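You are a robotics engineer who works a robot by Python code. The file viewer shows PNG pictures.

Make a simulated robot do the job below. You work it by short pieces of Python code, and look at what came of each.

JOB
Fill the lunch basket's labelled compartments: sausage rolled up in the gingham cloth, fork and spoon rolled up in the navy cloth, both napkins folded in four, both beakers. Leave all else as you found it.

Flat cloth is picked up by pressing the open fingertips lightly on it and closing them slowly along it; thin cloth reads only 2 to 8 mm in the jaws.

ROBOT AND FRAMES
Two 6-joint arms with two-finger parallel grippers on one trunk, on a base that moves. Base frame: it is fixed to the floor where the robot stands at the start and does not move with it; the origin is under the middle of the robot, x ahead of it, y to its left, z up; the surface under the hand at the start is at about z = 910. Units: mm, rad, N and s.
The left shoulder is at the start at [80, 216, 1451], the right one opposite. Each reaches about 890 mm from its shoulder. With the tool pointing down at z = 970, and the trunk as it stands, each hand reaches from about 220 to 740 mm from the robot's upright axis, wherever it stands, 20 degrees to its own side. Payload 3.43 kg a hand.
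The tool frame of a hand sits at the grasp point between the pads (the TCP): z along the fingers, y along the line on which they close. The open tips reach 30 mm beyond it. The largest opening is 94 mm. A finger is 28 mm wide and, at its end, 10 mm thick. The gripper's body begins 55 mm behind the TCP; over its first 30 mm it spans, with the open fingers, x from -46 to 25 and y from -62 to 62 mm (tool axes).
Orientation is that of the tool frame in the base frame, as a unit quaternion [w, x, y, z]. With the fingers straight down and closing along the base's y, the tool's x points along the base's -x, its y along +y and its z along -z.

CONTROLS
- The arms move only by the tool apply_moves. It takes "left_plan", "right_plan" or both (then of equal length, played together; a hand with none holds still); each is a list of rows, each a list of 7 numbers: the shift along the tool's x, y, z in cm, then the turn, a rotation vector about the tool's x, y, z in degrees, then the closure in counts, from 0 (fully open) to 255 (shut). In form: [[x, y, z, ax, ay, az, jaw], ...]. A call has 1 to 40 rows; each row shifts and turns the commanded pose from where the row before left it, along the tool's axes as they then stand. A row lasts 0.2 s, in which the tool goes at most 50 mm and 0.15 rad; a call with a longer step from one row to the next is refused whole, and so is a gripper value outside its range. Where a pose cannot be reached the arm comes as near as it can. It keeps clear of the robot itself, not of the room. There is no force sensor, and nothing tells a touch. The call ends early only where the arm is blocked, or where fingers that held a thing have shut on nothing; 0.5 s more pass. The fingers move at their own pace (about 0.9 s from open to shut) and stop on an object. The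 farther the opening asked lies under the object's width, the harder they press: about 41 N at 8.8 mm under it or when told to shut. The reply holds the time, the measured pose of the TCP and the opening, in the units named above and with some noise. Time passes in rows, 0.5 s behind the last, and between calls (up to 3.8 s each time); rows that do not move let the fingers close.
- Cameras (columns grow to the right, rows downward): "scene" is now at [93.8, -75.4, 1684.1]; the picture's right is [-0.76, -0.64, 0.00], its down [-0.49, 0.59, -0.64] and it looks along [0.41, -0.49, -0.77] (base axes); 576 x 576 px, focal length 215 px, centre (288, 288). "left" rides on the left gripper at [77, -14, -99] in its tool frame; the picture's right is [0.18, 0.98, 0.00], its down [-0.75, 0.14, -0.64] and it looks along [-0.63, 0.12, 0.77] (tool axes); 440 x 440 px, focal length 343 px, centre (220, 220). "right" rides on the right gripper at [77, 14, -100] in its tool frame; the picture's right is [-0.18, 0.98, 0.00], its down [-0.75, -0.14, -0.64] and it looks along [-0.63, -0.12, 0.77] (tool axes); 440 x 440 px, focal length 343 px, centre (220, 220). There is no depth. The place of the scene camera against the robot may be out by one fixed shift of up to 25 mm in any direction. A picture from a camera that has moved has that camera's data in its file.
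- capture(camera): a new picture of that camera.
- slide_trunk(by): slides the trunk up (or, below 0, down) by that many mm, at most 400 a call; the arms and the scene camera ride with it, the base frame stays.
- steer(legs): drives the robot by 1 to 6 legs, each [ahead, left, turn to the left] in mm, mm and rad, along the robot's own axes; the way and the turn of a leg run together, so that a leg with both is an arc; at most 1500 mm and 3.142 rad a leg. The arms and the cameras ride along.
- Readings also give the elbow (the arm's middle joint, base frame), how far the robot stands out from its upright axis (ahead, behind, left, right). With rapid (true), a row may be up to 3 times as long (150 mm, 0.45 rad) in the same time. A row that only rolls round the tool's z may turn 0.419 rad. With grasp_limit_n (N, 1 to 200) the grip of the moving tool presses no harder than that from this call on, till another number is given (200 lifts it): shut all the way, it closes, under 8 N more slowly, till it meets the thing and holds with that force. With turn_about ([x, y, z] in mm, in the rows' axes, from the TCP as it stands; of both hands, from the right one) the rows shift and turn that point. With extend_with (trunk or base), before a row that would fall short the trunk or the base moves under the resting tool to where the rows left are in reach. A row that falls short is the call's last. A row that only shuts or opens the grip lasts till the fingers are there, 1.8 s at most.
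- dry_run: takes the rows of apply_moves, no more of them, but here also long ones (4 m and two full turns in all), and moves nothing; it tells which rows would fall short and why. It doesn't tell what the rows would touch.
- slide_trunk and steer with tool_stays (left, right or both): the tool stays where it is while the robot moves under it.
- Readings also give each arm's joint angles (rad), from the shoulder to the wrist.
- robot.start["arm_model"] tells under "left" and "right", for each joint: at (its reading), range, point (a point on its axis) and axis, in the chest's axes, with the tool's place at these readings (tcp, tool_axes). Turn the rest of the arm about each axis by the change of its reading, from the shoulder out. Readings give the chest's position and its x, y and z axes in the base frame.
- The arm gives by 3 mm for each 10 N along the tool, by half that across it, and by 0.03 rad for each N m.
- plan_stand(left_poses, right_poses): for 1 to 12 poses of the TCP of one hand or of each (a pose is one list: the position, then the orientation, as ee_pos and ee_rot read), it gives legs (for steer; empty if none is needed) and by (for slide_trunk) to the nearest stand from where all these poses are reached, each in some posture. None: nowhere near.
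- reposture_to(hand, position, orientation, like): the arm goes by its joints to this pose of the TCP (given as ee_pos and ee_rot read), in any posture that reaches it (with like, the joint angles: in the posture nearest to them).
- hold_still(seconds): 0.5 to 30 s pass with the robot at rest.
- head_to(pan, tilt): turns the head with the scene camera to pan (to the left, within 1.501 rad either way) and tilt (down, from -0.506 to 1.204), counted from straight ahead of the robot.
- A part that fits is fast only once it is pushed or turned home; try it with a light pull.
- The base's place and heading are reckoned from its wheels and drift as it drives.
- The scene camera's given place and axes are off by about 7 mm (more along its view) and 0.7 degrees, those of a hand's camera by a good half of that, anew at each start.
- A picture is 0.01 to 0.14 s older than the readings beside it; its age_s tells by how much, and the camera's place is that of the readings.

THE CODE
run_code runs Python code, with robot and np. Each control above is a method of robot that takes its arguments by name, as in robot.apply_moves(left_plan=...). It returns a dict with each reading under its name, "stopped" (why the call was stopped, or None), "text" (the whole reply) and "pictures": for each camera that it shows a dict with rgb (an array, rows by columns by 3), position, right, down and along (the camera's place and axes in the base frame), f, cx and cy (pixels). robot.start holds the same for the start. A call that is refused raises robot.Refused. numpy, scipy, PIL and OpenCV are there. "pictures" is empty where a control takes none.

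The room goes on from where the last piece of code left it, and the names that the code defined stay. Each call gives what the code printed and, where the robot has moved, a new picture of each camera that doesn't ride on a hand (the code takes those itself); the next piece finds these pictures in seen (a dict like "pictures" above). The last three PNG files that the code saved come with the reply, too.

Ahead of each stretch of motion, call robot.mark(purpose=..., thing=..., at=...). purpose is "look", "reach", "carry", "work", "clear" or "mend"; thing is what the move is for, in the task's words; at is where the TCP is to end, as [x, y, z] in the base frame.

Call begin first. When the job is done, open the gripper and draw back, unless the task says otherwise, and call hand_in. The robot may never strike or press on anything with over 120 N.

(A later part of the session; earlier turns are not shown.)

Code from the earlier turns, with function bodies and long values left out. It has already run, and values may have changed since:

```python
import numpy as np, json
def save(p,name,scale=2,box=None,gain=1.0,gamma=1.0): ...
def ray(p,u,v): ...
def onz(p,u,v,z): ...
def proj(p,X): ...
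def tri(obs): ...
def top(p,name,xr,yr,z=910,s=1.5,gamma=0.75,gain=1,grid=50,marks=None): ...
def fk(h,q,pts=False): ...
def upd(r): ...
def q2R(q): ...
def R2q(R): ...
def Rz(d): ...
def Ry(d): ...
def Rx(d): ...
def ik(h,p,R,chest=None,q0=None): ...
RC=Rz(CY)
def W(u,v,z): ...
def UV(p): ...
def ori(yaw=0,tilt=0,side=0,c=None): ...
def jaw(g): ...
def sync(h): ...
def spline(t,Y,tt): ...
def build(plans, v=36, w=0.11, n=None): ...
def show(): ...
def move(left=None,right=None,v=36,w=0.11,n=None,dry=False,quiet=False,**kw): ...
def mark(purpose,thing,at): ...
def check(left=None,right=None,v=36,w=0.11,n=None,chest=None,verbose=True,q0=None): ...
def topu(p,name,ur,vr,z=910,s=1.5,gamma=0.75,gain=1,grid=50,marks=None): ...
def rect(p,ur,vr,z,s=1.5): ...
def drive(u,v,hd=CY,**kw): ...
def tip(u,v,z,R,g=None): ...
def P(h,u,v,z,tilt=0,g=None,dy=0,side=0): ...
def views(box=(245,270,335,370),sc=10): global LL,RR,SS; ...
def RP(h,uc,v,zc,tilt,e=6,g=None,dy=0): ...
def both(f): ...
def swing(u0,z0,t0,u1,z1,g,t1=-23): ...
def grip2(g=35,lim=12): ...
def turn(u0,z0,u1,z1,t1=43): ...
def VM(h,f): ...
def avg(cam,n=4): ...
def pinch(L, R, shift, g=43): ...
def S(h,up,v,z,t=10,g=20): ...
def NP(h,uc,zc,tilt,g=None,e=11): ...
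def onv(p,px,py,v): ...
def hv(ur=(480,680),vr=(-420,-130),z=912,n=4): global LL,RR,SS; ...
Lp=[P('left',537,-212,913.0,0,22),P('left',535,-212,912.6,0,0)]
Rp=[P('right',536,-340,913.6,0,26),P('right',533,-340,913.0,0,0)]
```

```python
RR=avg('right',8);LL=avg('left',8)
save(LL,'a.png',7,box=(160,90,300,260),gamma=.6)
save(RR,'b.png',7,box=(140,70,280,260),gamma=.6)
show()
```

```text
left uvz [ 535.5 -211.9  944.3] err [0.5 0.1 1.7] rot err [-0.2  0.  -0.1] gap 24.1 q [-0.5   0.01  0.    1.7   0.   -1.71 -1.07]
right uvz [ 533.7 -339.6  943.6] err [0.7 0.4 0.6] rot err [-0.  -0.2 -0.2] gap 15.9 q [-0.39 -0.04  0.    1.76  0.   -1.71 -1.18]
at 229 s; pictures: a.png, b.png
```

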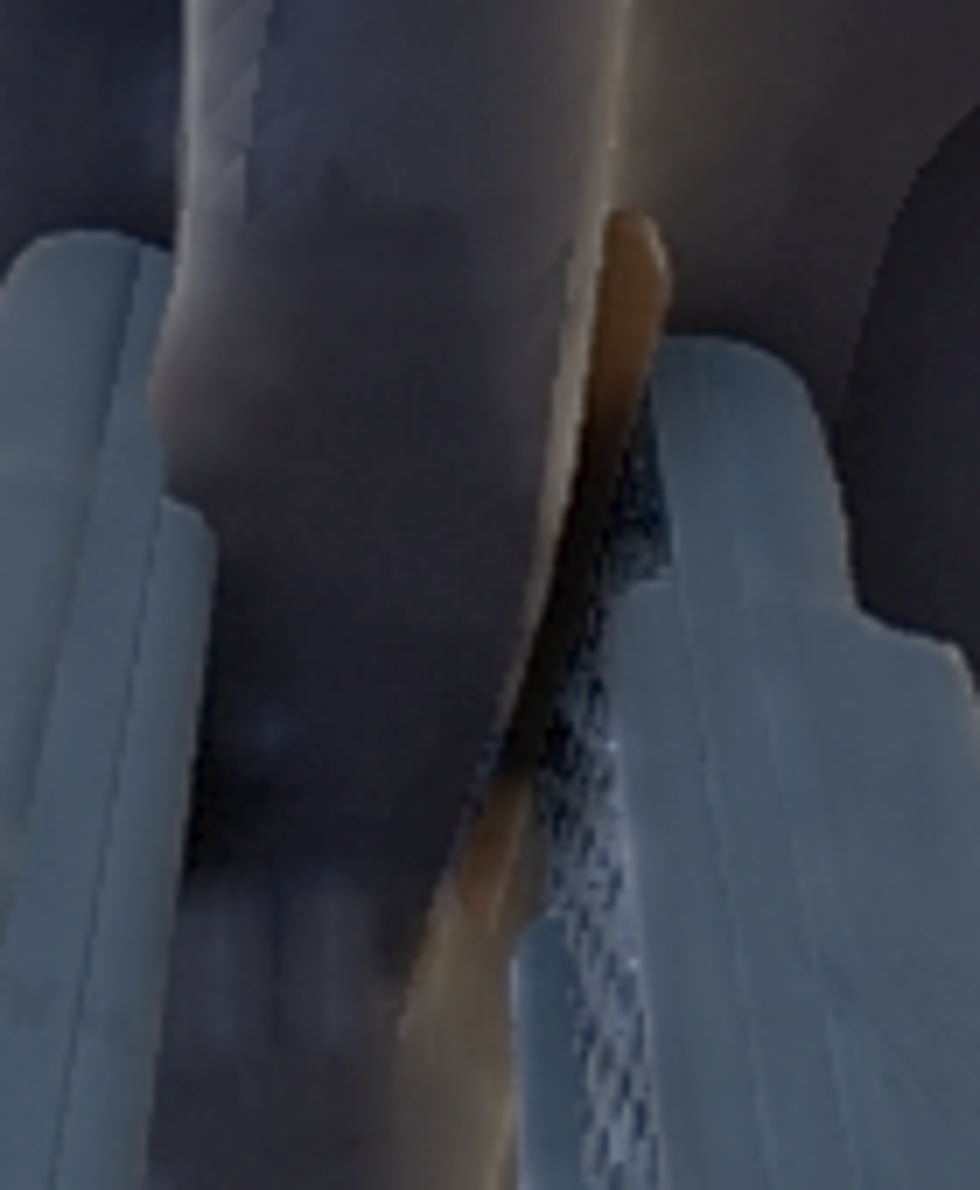

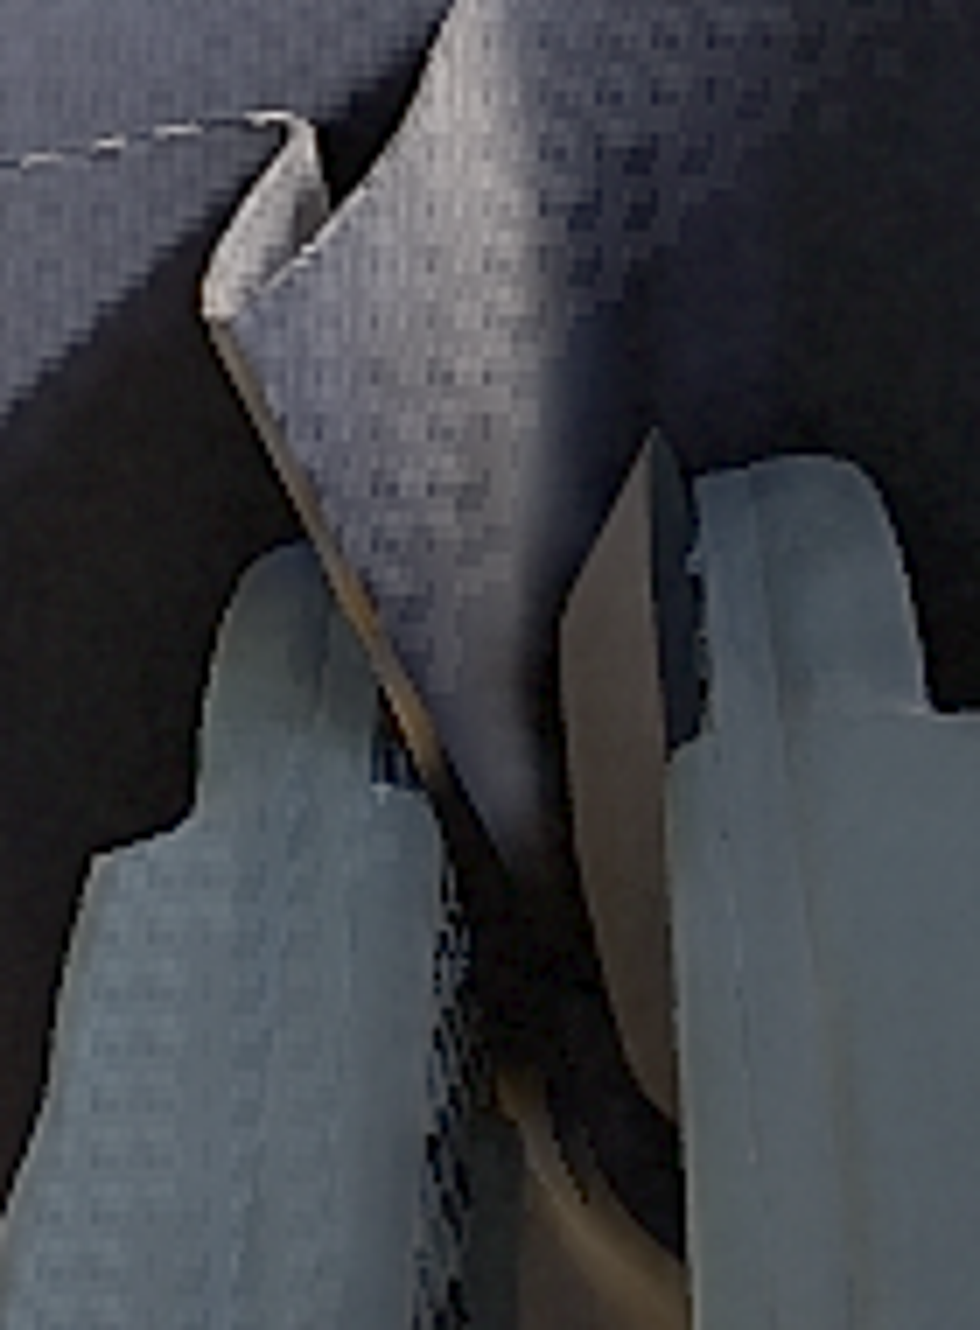

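```python
mark('work','fork and spoon in the navy cloth',W(478,-276,945))
Lp=[P('left',533,-212,922,0,0),P('left',505,-212,925,0,0),P('left',480,-212,922,0,0)]
Rp=[P('right',531,-340,922,0,0),P('right',503,-340,925,0,0),P('right',478,-340,922,0,0)]
print(check(Lp,Rp,verbose=False))
r=move(Lp,Rp,n=[2,3,3],grasp_limit_n=22)
hv(ur=(420,660))
```

```text
True
8 rows t= 231.4
left uvz [ 480.2 -212.2  952.4] err [ 0.2 -0.2  0.4] rot err [-0.2  0.  -0.2] gap 24.1 q [-0.59 -0.11  0.    1.86  0.   -1.74 -0.98]
right uvz [ 478.2 -339.9  951.8] err [ 0.2  0.1 -0.2] rot err [ 0.   0.  -0.2] gap 15.9 q [-0.46 -0.18  0.    1.92  0.   -1.74 -1.11]
at 231 s; pictures: scene, a.png, b.png
```

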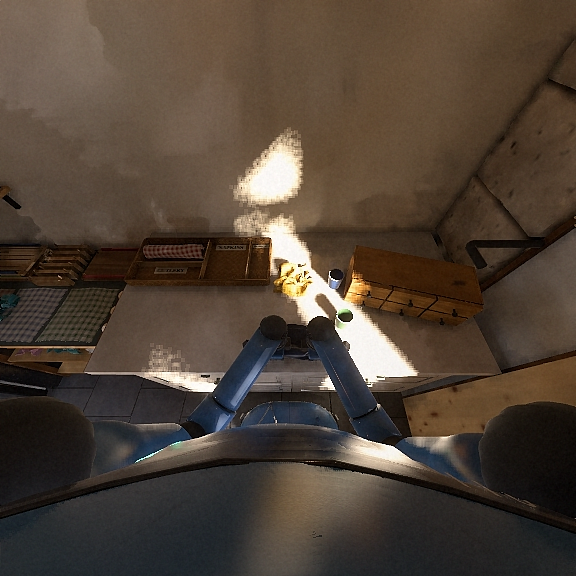

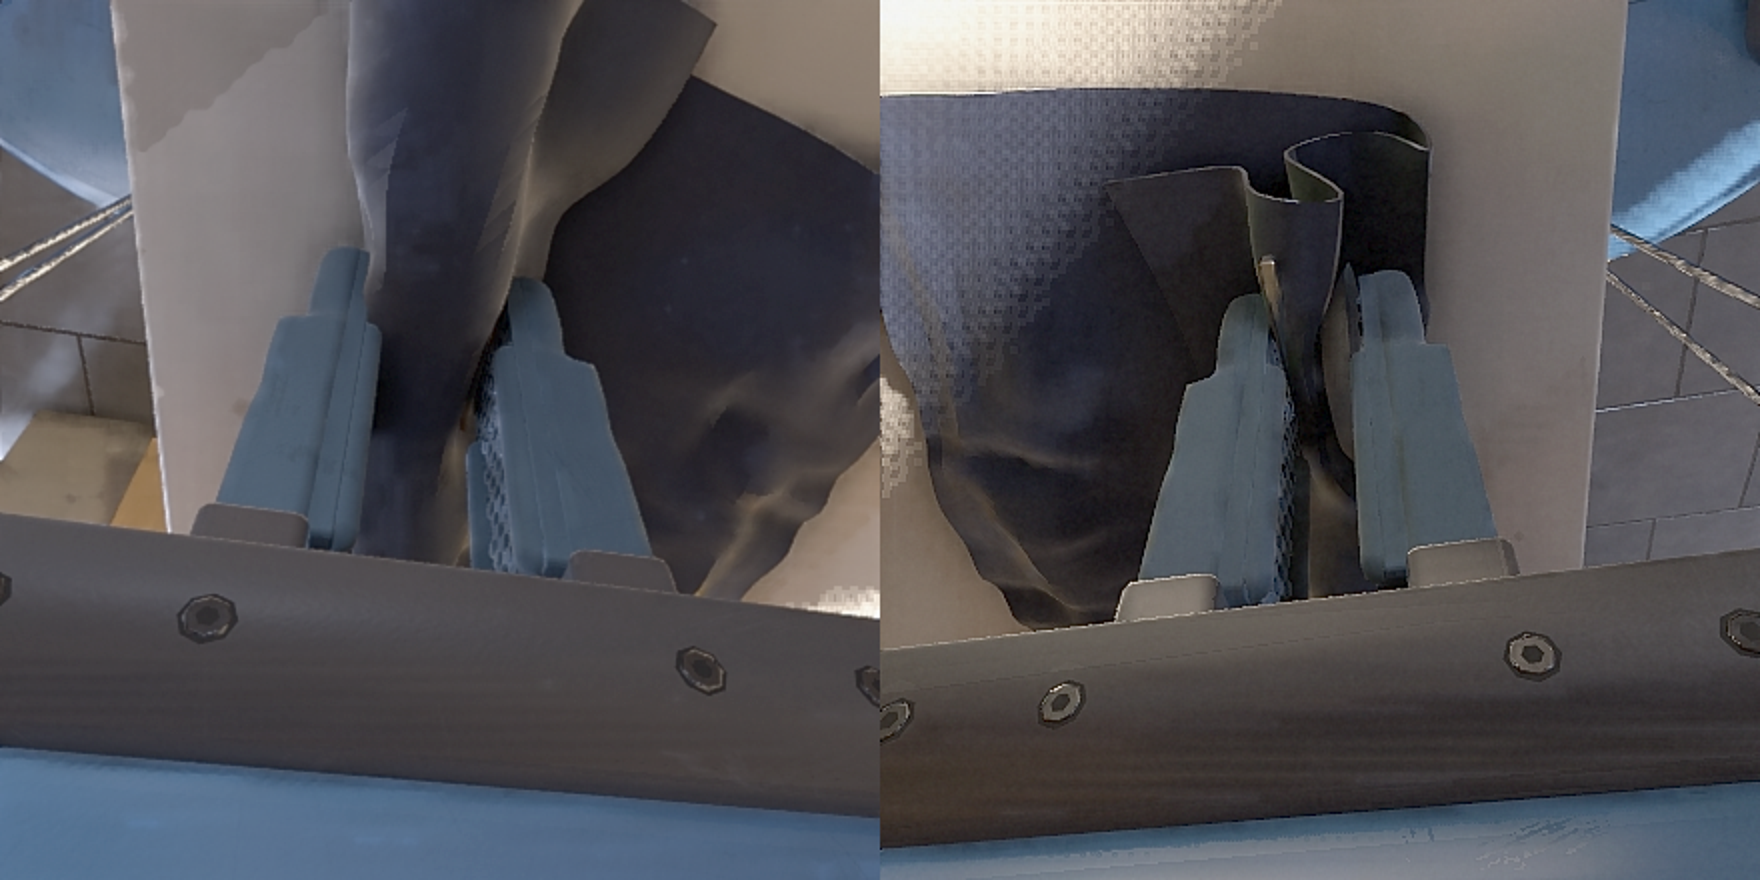

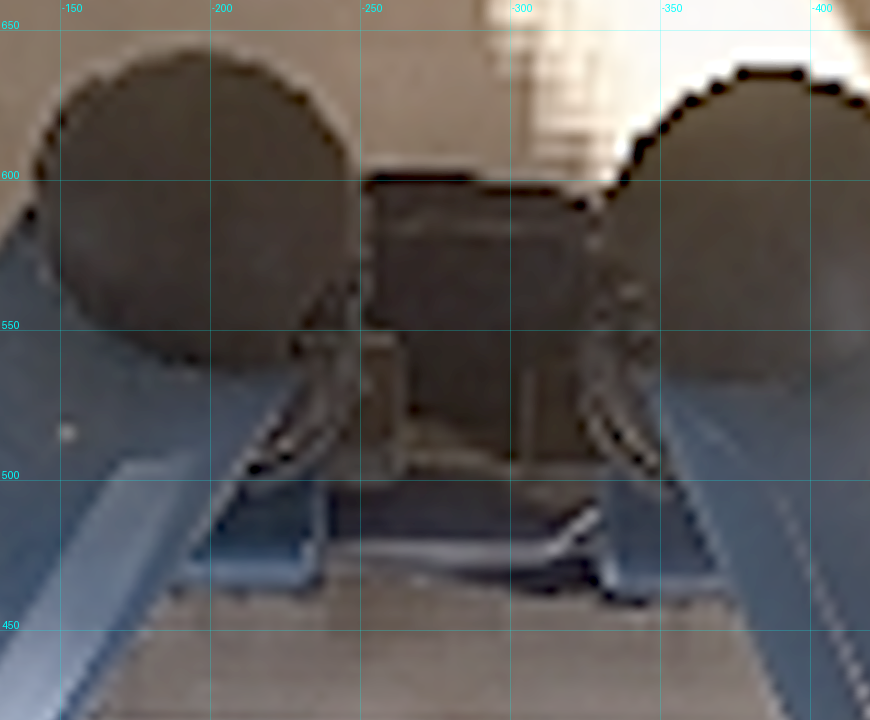

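```python
mark('clear','fork and spoon in the navy cloth',W(500,-276,1000))
Lp=[P('left',474,-212,913.5,0,0),P('left',474,-212,913.5,0,22),P('left',472,-212,914.5,0,42),P('left',472,-212,958,0,43),P('left',505,-212,966,0,43)]
Rp=[P('right',472,-340,913.5,0,0),P('right',472,-340,913.5,0,14),P('right',470,-340,914.5,0,43),P('right',470,-340,958,0,43),P('right',505,-340,966,0,43)]
print(check(Lp,Rp,verbose=False))
r=move(Lp,Rp,n=[2,1,4,3,2])
hv(ur=(420,660))
```

```text
True
12 rows t= 235.6
left uvz [ 505.9 -212.4  996.6] err [ 0.9 -0.4  0.6] rot err [-0.2  0.  -0.1] gap 42.2 q [-0.54 -0.04  0.    1.92  0.   -1.88 -1.02]
right uvz [ 504.  -340.1  995.8] err [-1.  -0.1 -0.2] rot err [-0.2  0.  -0.2] gap 42.9 q [-0.42 -0.1   0.    1.98 -0.   -1.88 -1.15]
at 236 s; pictures: scene, a.png, b.png
```

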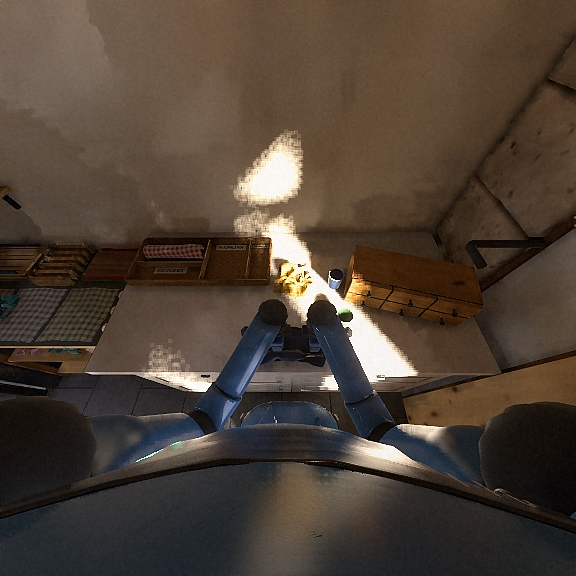

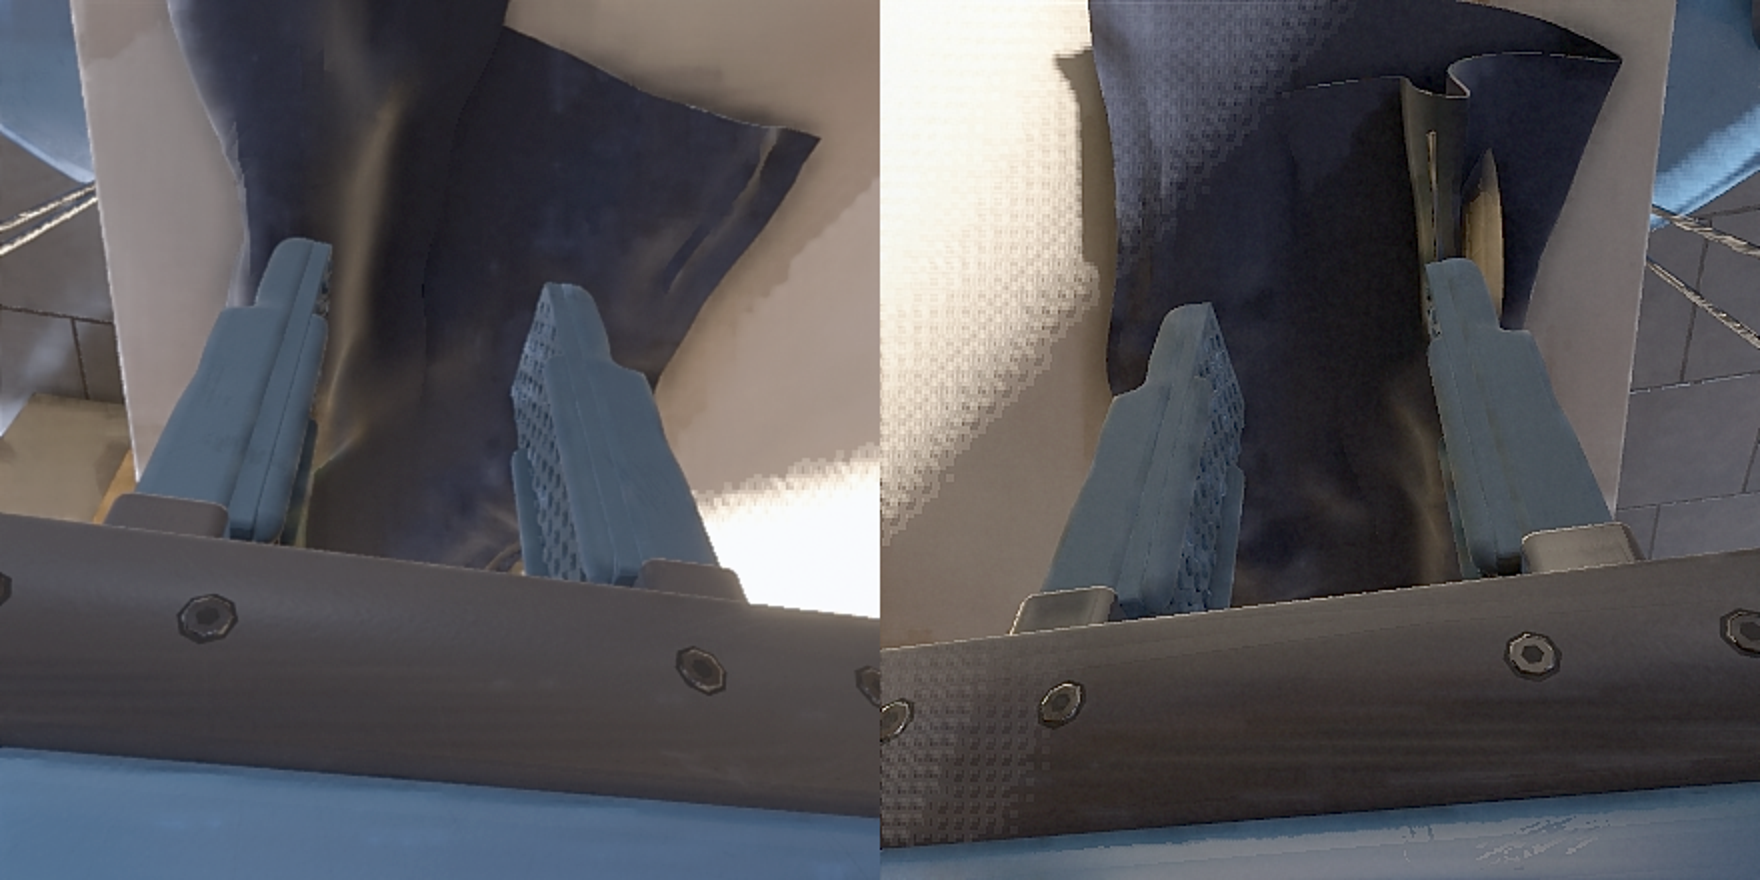

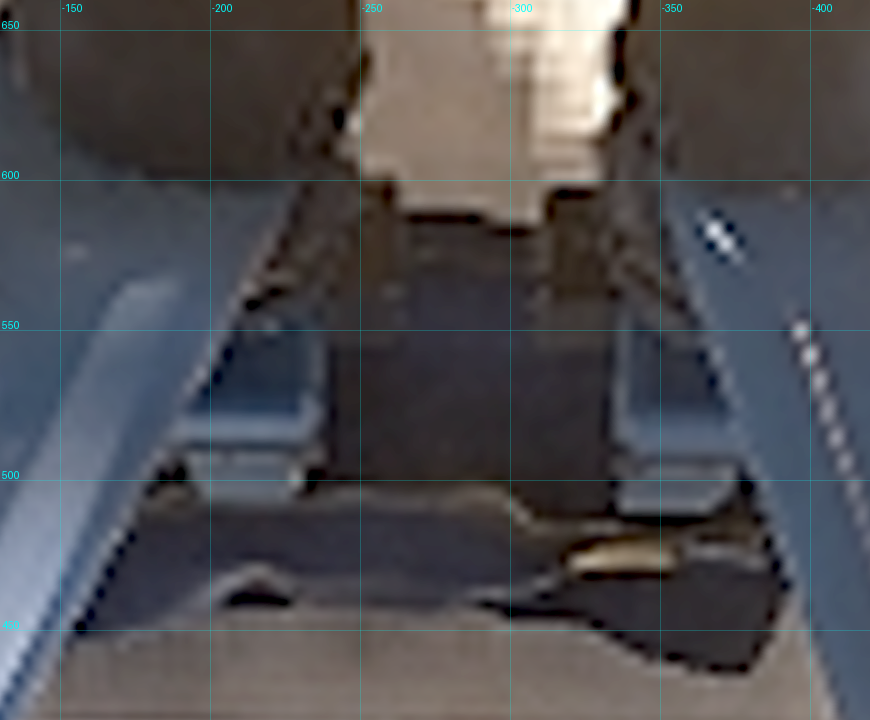

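```python
RR=avg('right',8);LL=avg('left',8)
save(RR,'a.png',6,box=(230,0,400,200),gamma=.55)
topu(RR,'b.png',(420,620),(-420,-130),z=912,s=3.5,gamma=.55,grid=20)
topu(LL,'c.png',(420,620),(-420,-130),z=912,s=3.5,gamma=.55,grid=20)
print(RC.T@np.array(RR['position']),RC.T@np.array(LL['position']))
```

```text
[ 490.36200411 -419.46687952 1095.70769647] [ 493.98187727 -137.81804411 1096.3081217 ]
at 236 s; pictures: a.png, b.png, c.png
```

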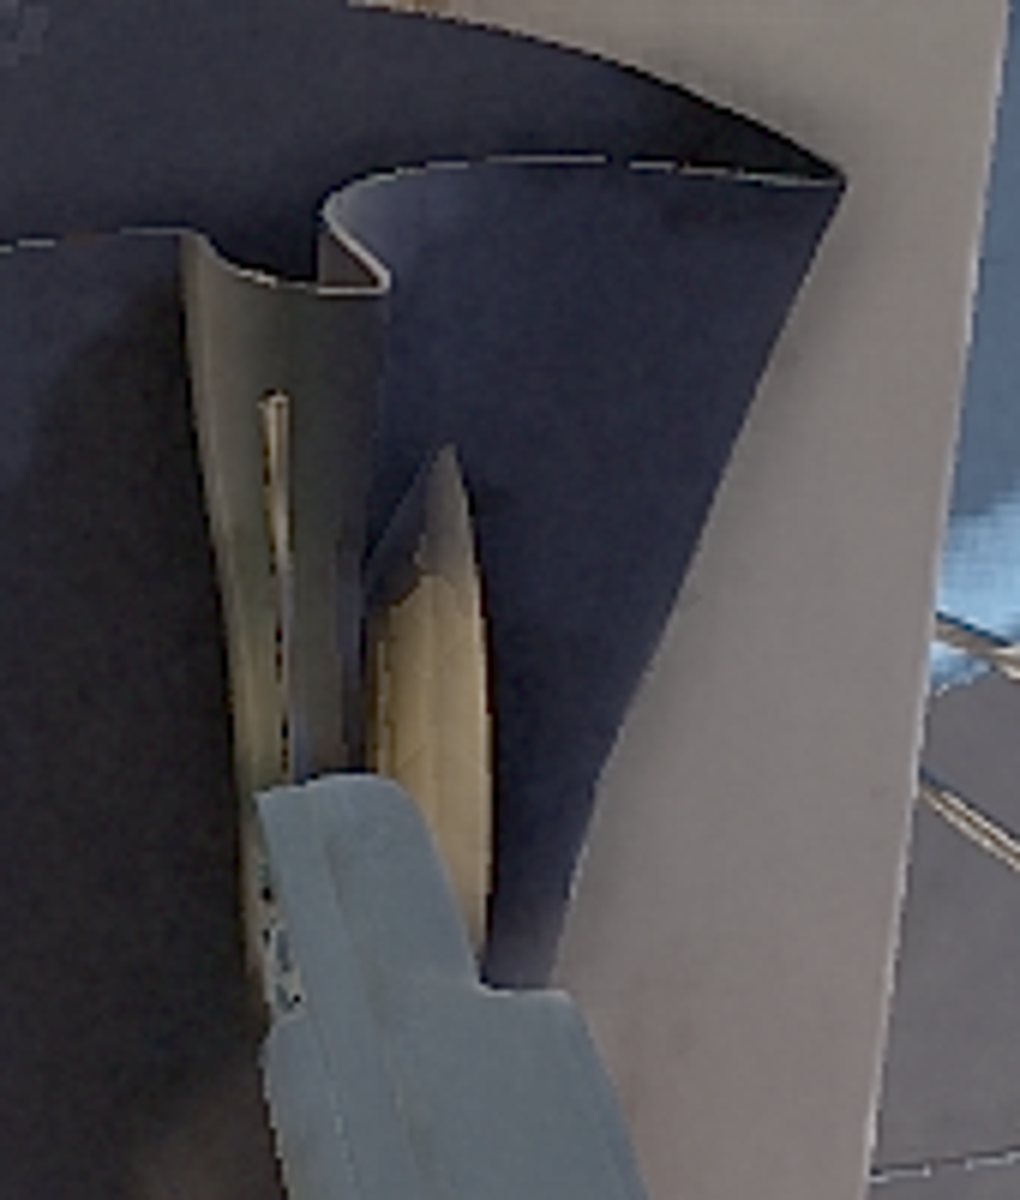

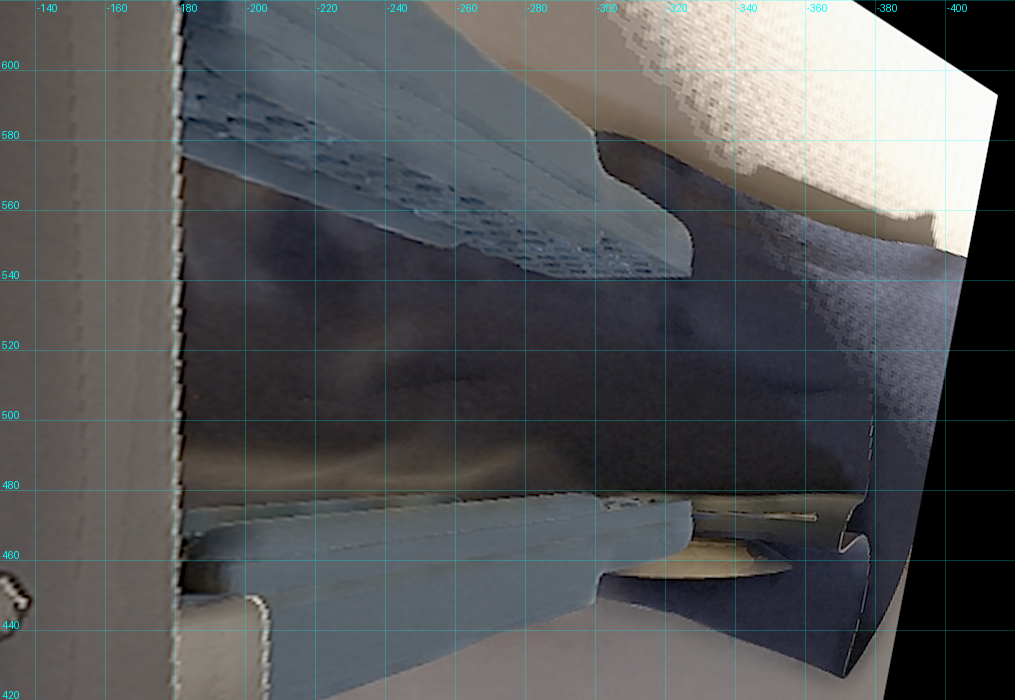

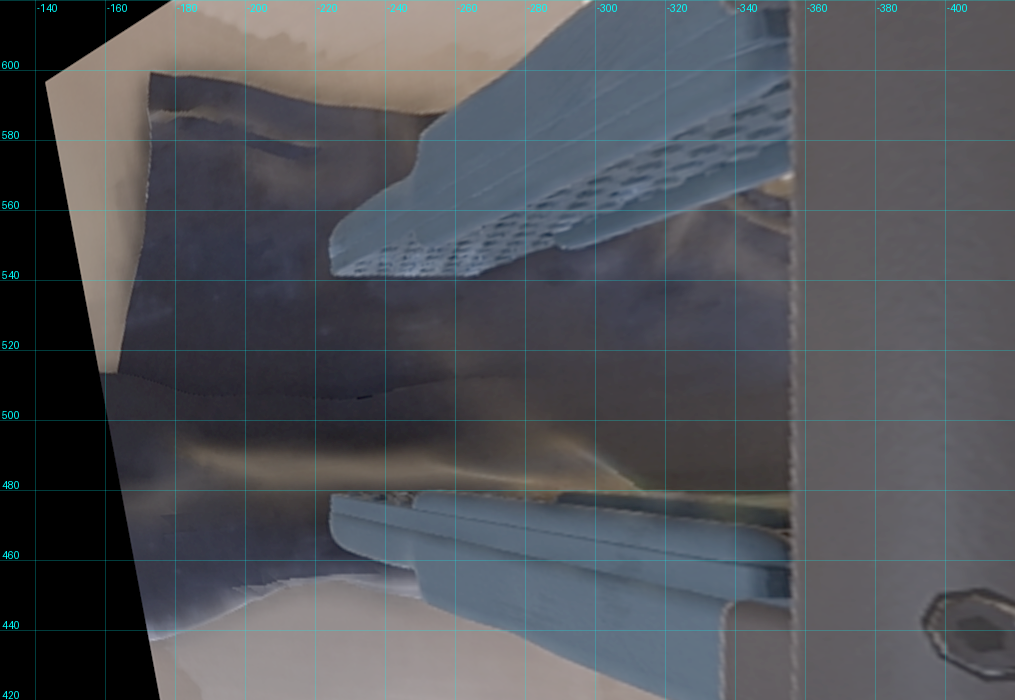

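```python
mark('work','navy cloth',W(545,-276,942))
def DP(h,un,v,g,zfar,t):
    # un: inner face of near finger ; zfar: commanded z of far finger's outer corner
    return P(h,un+g/2,v,zfar+(g/2+9)*np.sin(np.radians(-t)),t,g)
Lp=[DP('left',503,-214,66,935,-2.5),DP('left',501,-214,66,916,-3),DP('left',501,-214,66,908.8,-3),DP('left',501,-214,92,908.8,-2.7)]
Rp=[DP('right',501,-342,44,935,-3),DP('right',497,-342,44,916,-3.8),DP('right',497,-342,44,908.8,-3.8),DP('right',497,-342,92,908.8,-2.7)]
print(check(Lp,Rp,verbose=False))
r=move(Lp,Rp,n=[3,2,2,8],grasp_limit_n=200)
hv(ur=(420,660))
```

```text
True
15 rows t= 239.0
left uvz [ 548.6 -214.8  943.4] err [ 0.2 -0.8  2. ] rot err [-0.3 -0.5 -0.2] gap 91.8 q [-0.48  0.07  0.    1.63  0.02 -1.73 -1.09]
right uvz [ 543.6 -341.3  943.2] err [-0.8  0.7  1.8] rot err [-0.1 -0.4 -0.1] gap 91.8 q [-0.37  0.    0.    1.7   0.01 -1.74 -1.21]
at 239 s; pictures: scene, a.png, b.png
```

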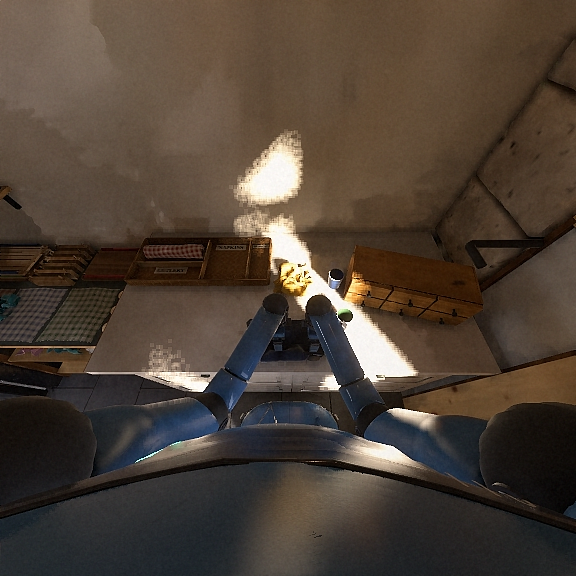

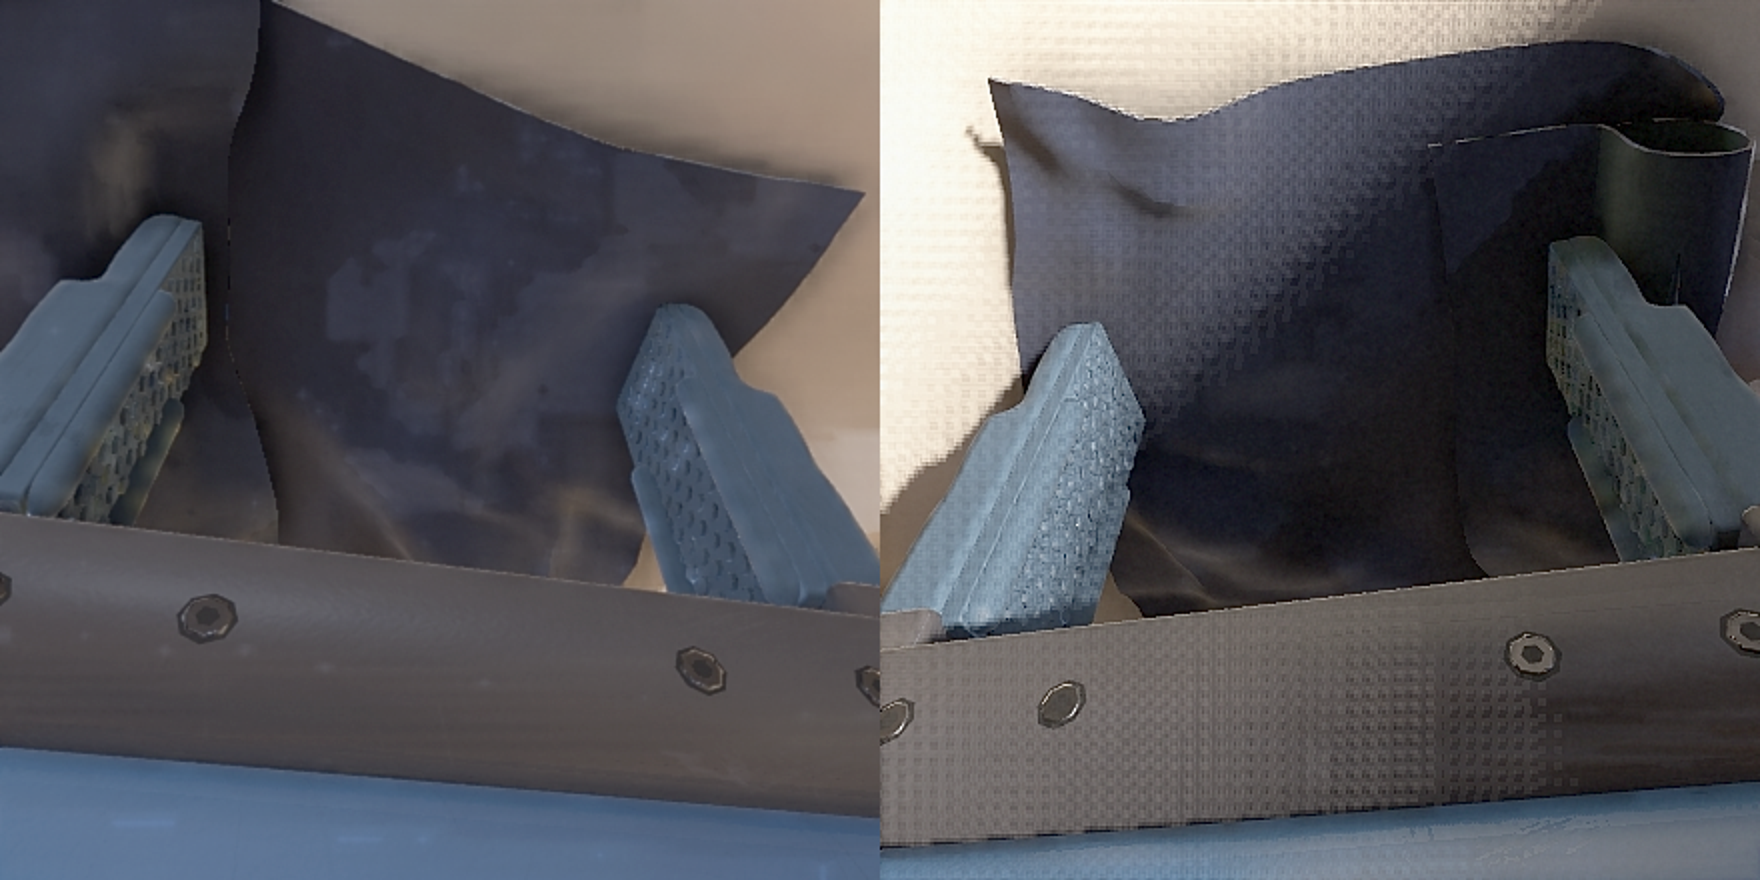

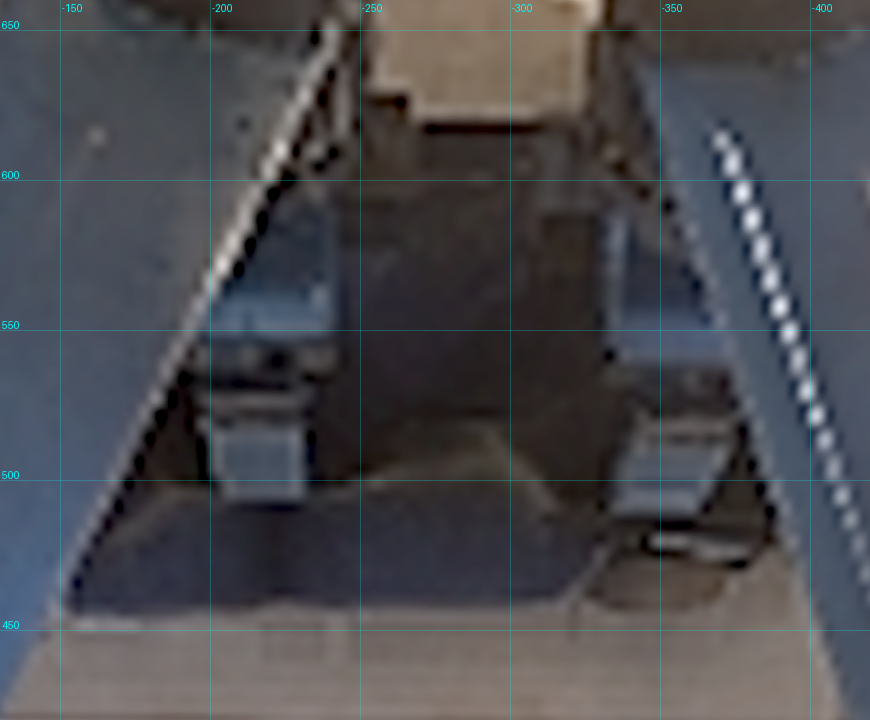

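```python
SS=avg('scene',16)
topu(SS,'a.png',(420,560),(-420,-130),z=912,s=4,gamma=.6,grid=1000)
print(proj(SS,W(465,-340,912)))
x,y=proj(SS,W(470,-300,912))[:2]
save(SS,'b.png',20,box=(int(x)-25,int(y)-15,int(x)+25,int(y)+15),gamma=.6)
save(RR,'c.png',5,box=(300,0,440,260),gamma=.55)
```

```text
[311.34776972 358.47842738]
at 239 s; pictures: a.png, b.png, c.png
```

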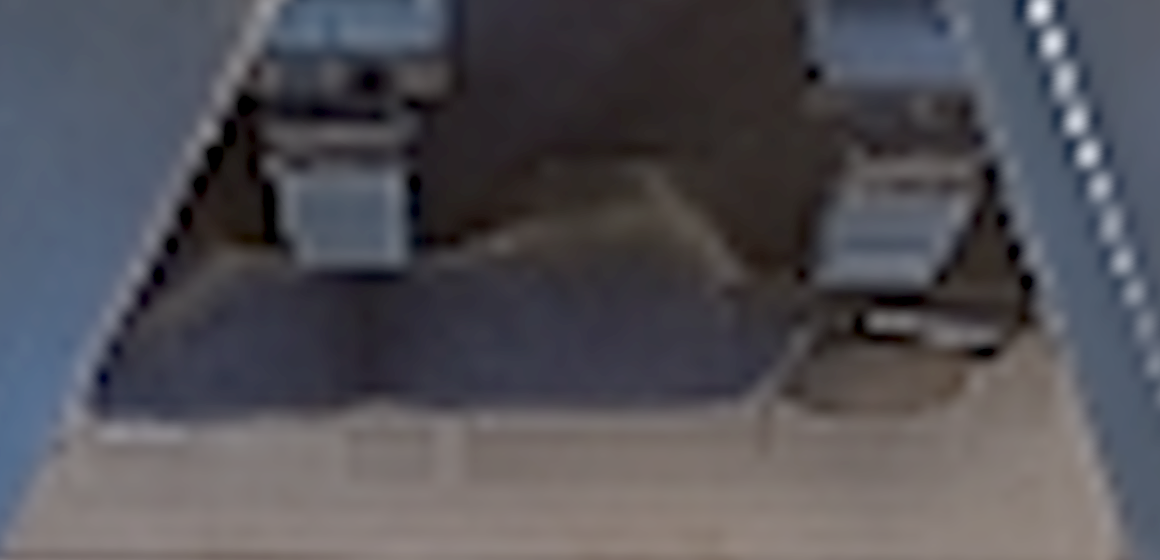

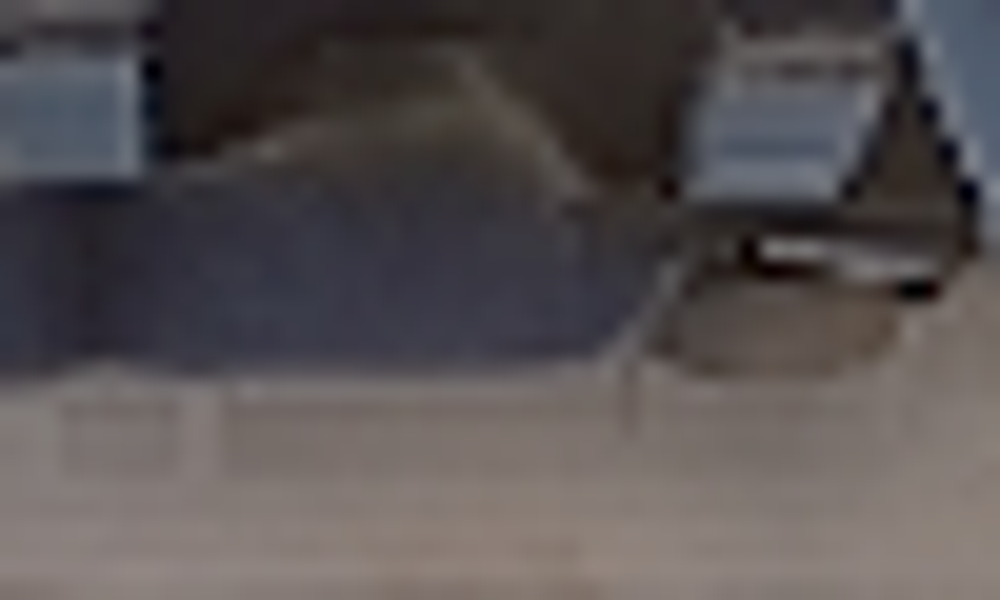

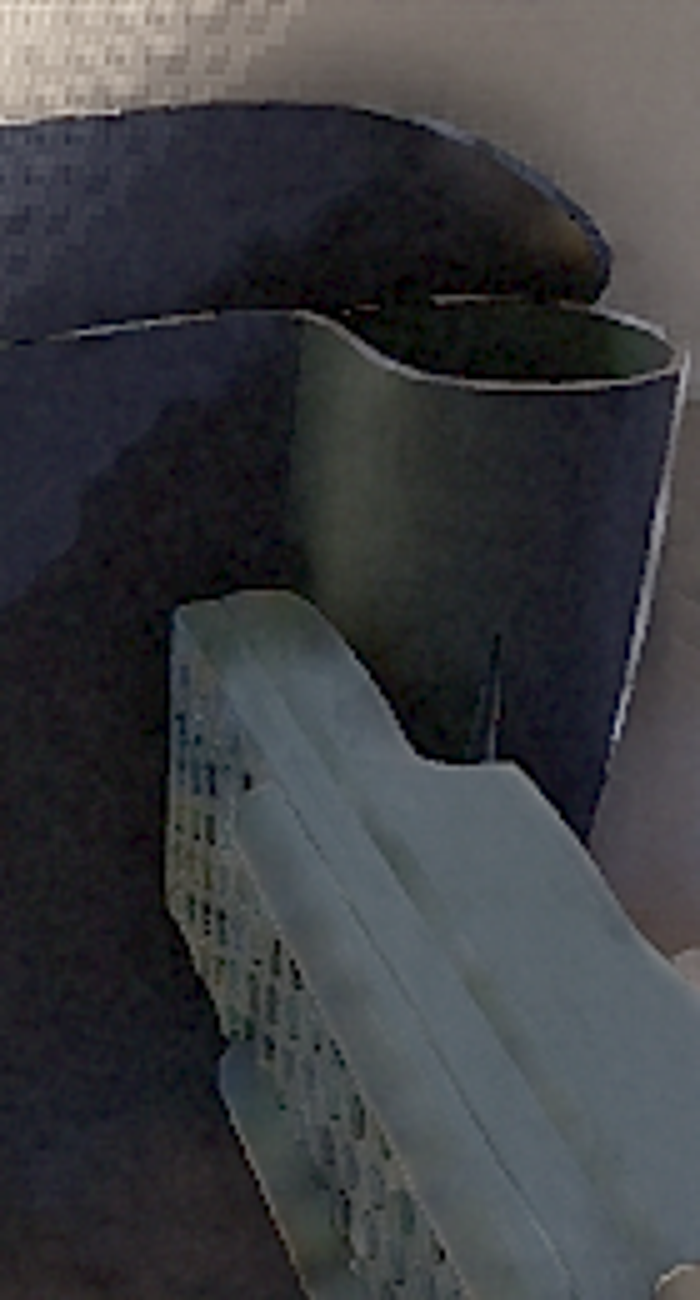

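```python
mark('mend','spoon',W(460,-360,990))
Lp=[P('left',548,-214,909.2,0.3,92),P('left',548,-214,909.2,0.3,92),P('left',548,-214,909.2,0.3,92)]
Rp=[P('right',545,-343,950,-1,90),P('right',500,-355,962,0,60),P('right',458,-362,958,0,44)]
print(check(Lp,Rp,verbose=False))
r=move(Lp,Rp,n=[2,2,2])
RR=avg('right',6);SS=avg('scene',8)
save(RR,'a.png',3,box=(60,0,400,330),gamma=.55)
topu(RR,'b.png',(410,540),(-420,-260),z=914,s=6,gamma=.55,grid=10)
topu(SS,'c.png',(420,640),(-420,-130),z=912,s=3,gamma=.6,grid=1000)
```

```text
True
6 rows t= 240.7
left uvz [ 549.  -214.9  941.6] err [ 1.2 -0.9  2.4] rot err [-0.1  0.3 -0.2] gap 92.1 q [-0.49  0.05  0.    1.65  0.   -1.7  -1.08]
right uvz [ 457.3 -361.7  988.1] err [-0.7  0.3  0.1] rot err [ 0.1 -0.2 -0.1] gap 43.7 q [-0.42 -0.25  0.    2.09  0.   -1.84 -1.16]
at 241 s; pictures: scene, a.png, b.png, c.png
```

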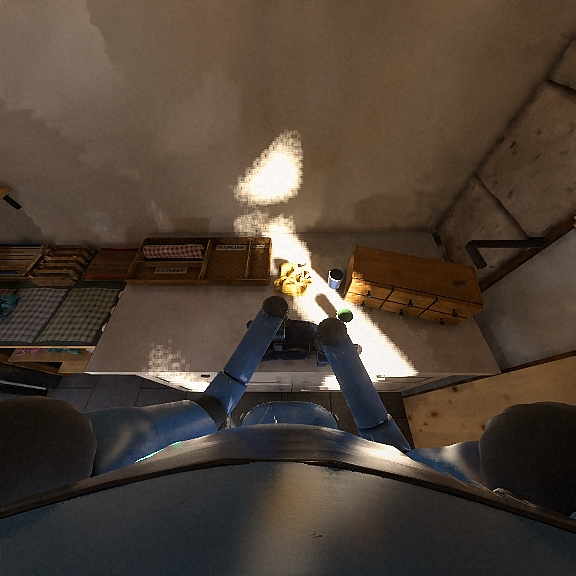

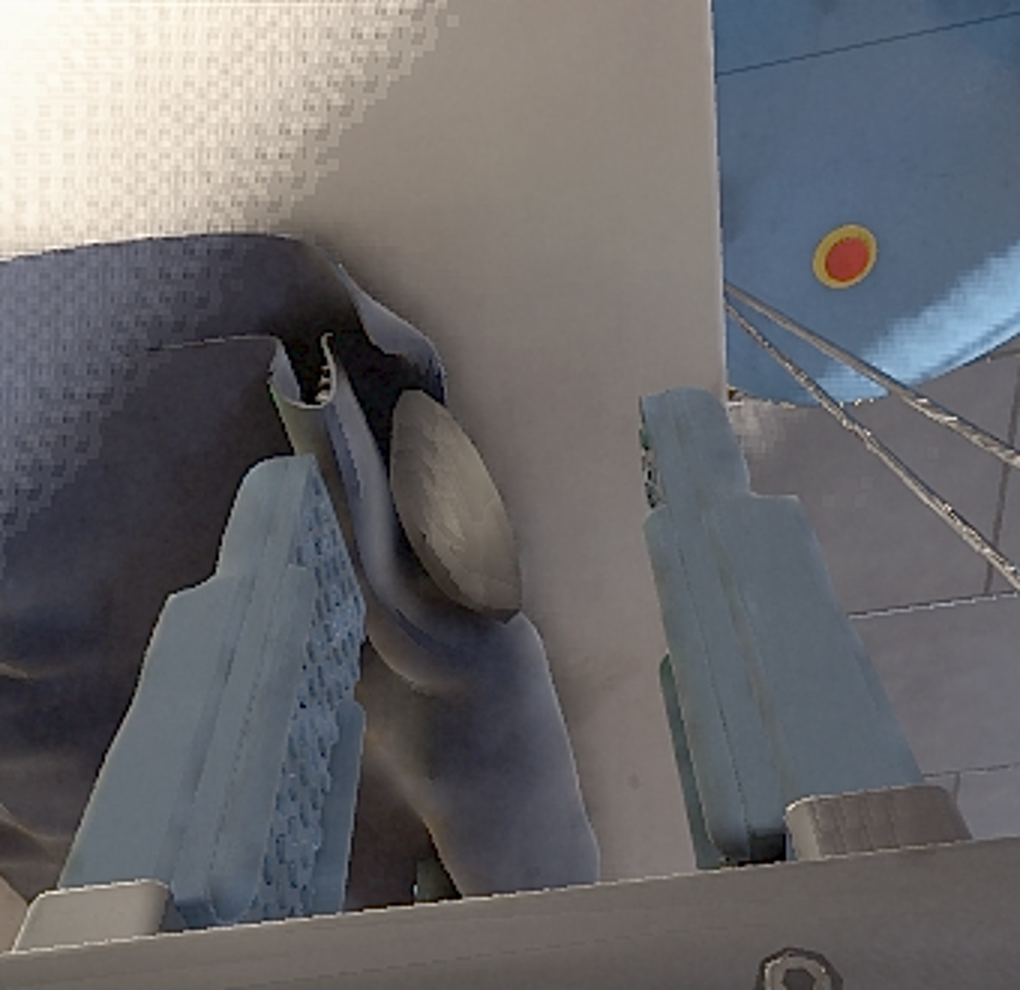

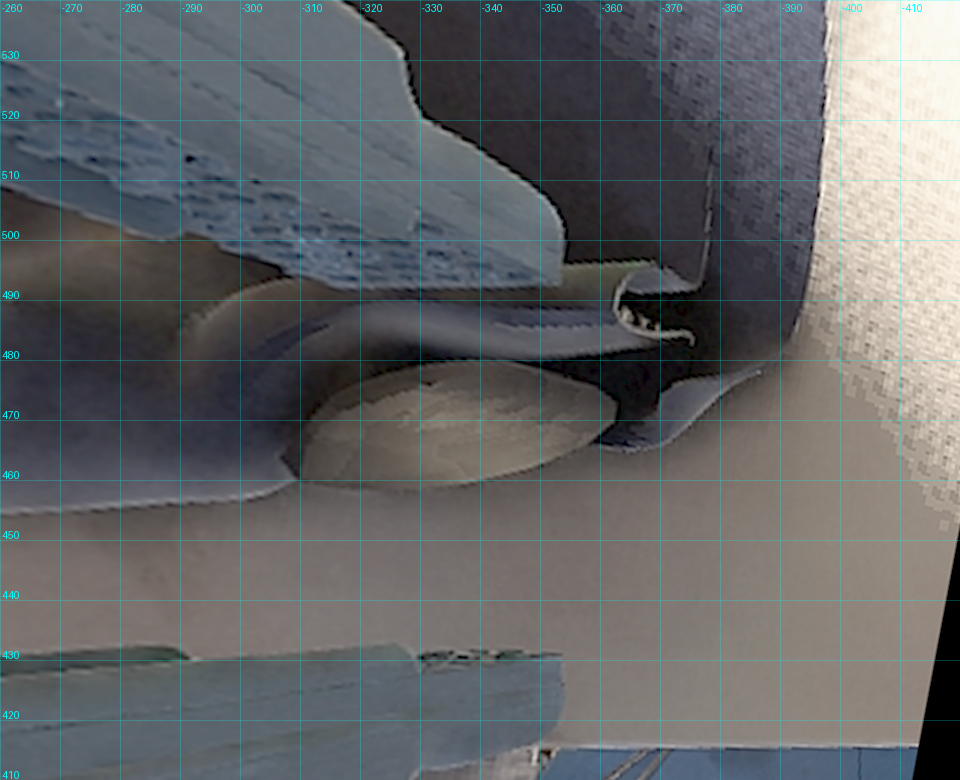

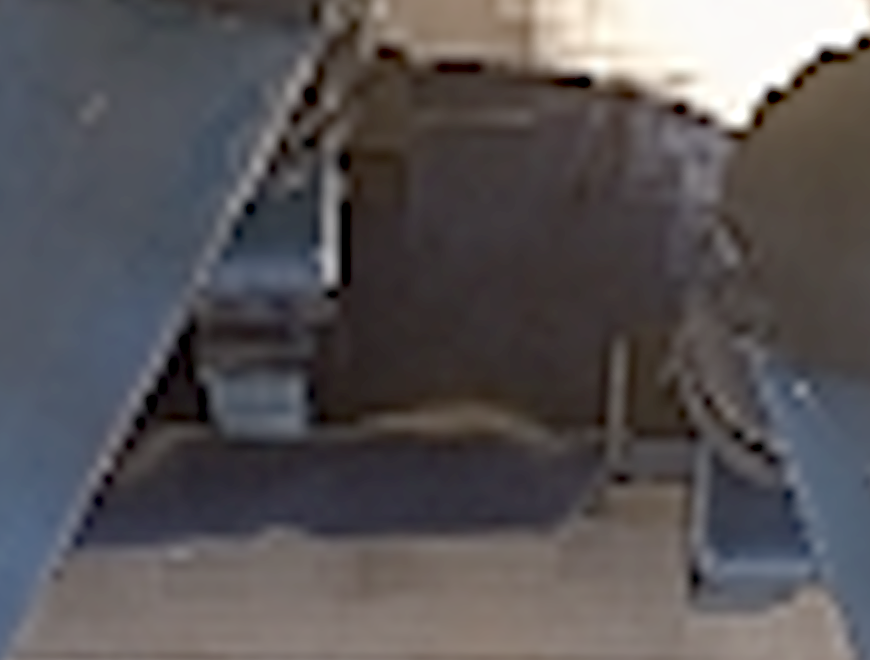

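```python
mark('mend','spoon',W(464,-345,948))
Rp=[P('right',462,-347,942,0,0),P('right',463,-345,926,0,0),P('right',463,-345,917,0,0)]
r=move(None,Rp,n=[3,3,3])
RR=avg('right',4);SS=avg('scene',8)
save(RR,'a.png',3,box=(60,0,400,330),gamma=.55)
topu(SS,'c.png',(420,640),(-420,-130),z=912,s=3,gamma=.6,grid=1000)
```

```text
9 rows t= 242.6
left uvz [ 548.3 -214.9  942. ] err [ 0.5 -0.9  2.8] rot err [-0.2  0.6 -0.2] gap 91.8 q [-0.49  0.05  0.    1.65  0.01 -1.7  -1.08]
right uvz [ 462.4 -344.8  950. ] err [-0.6  0.2  3. ] rot err [ 0.1 -0.3 -0. ] gap 0.0 q [-0.47 -0.22  0.    1.96  0.   -1.72 -1.11]
at 243 s; pictures: scene, a.png, c.png
```

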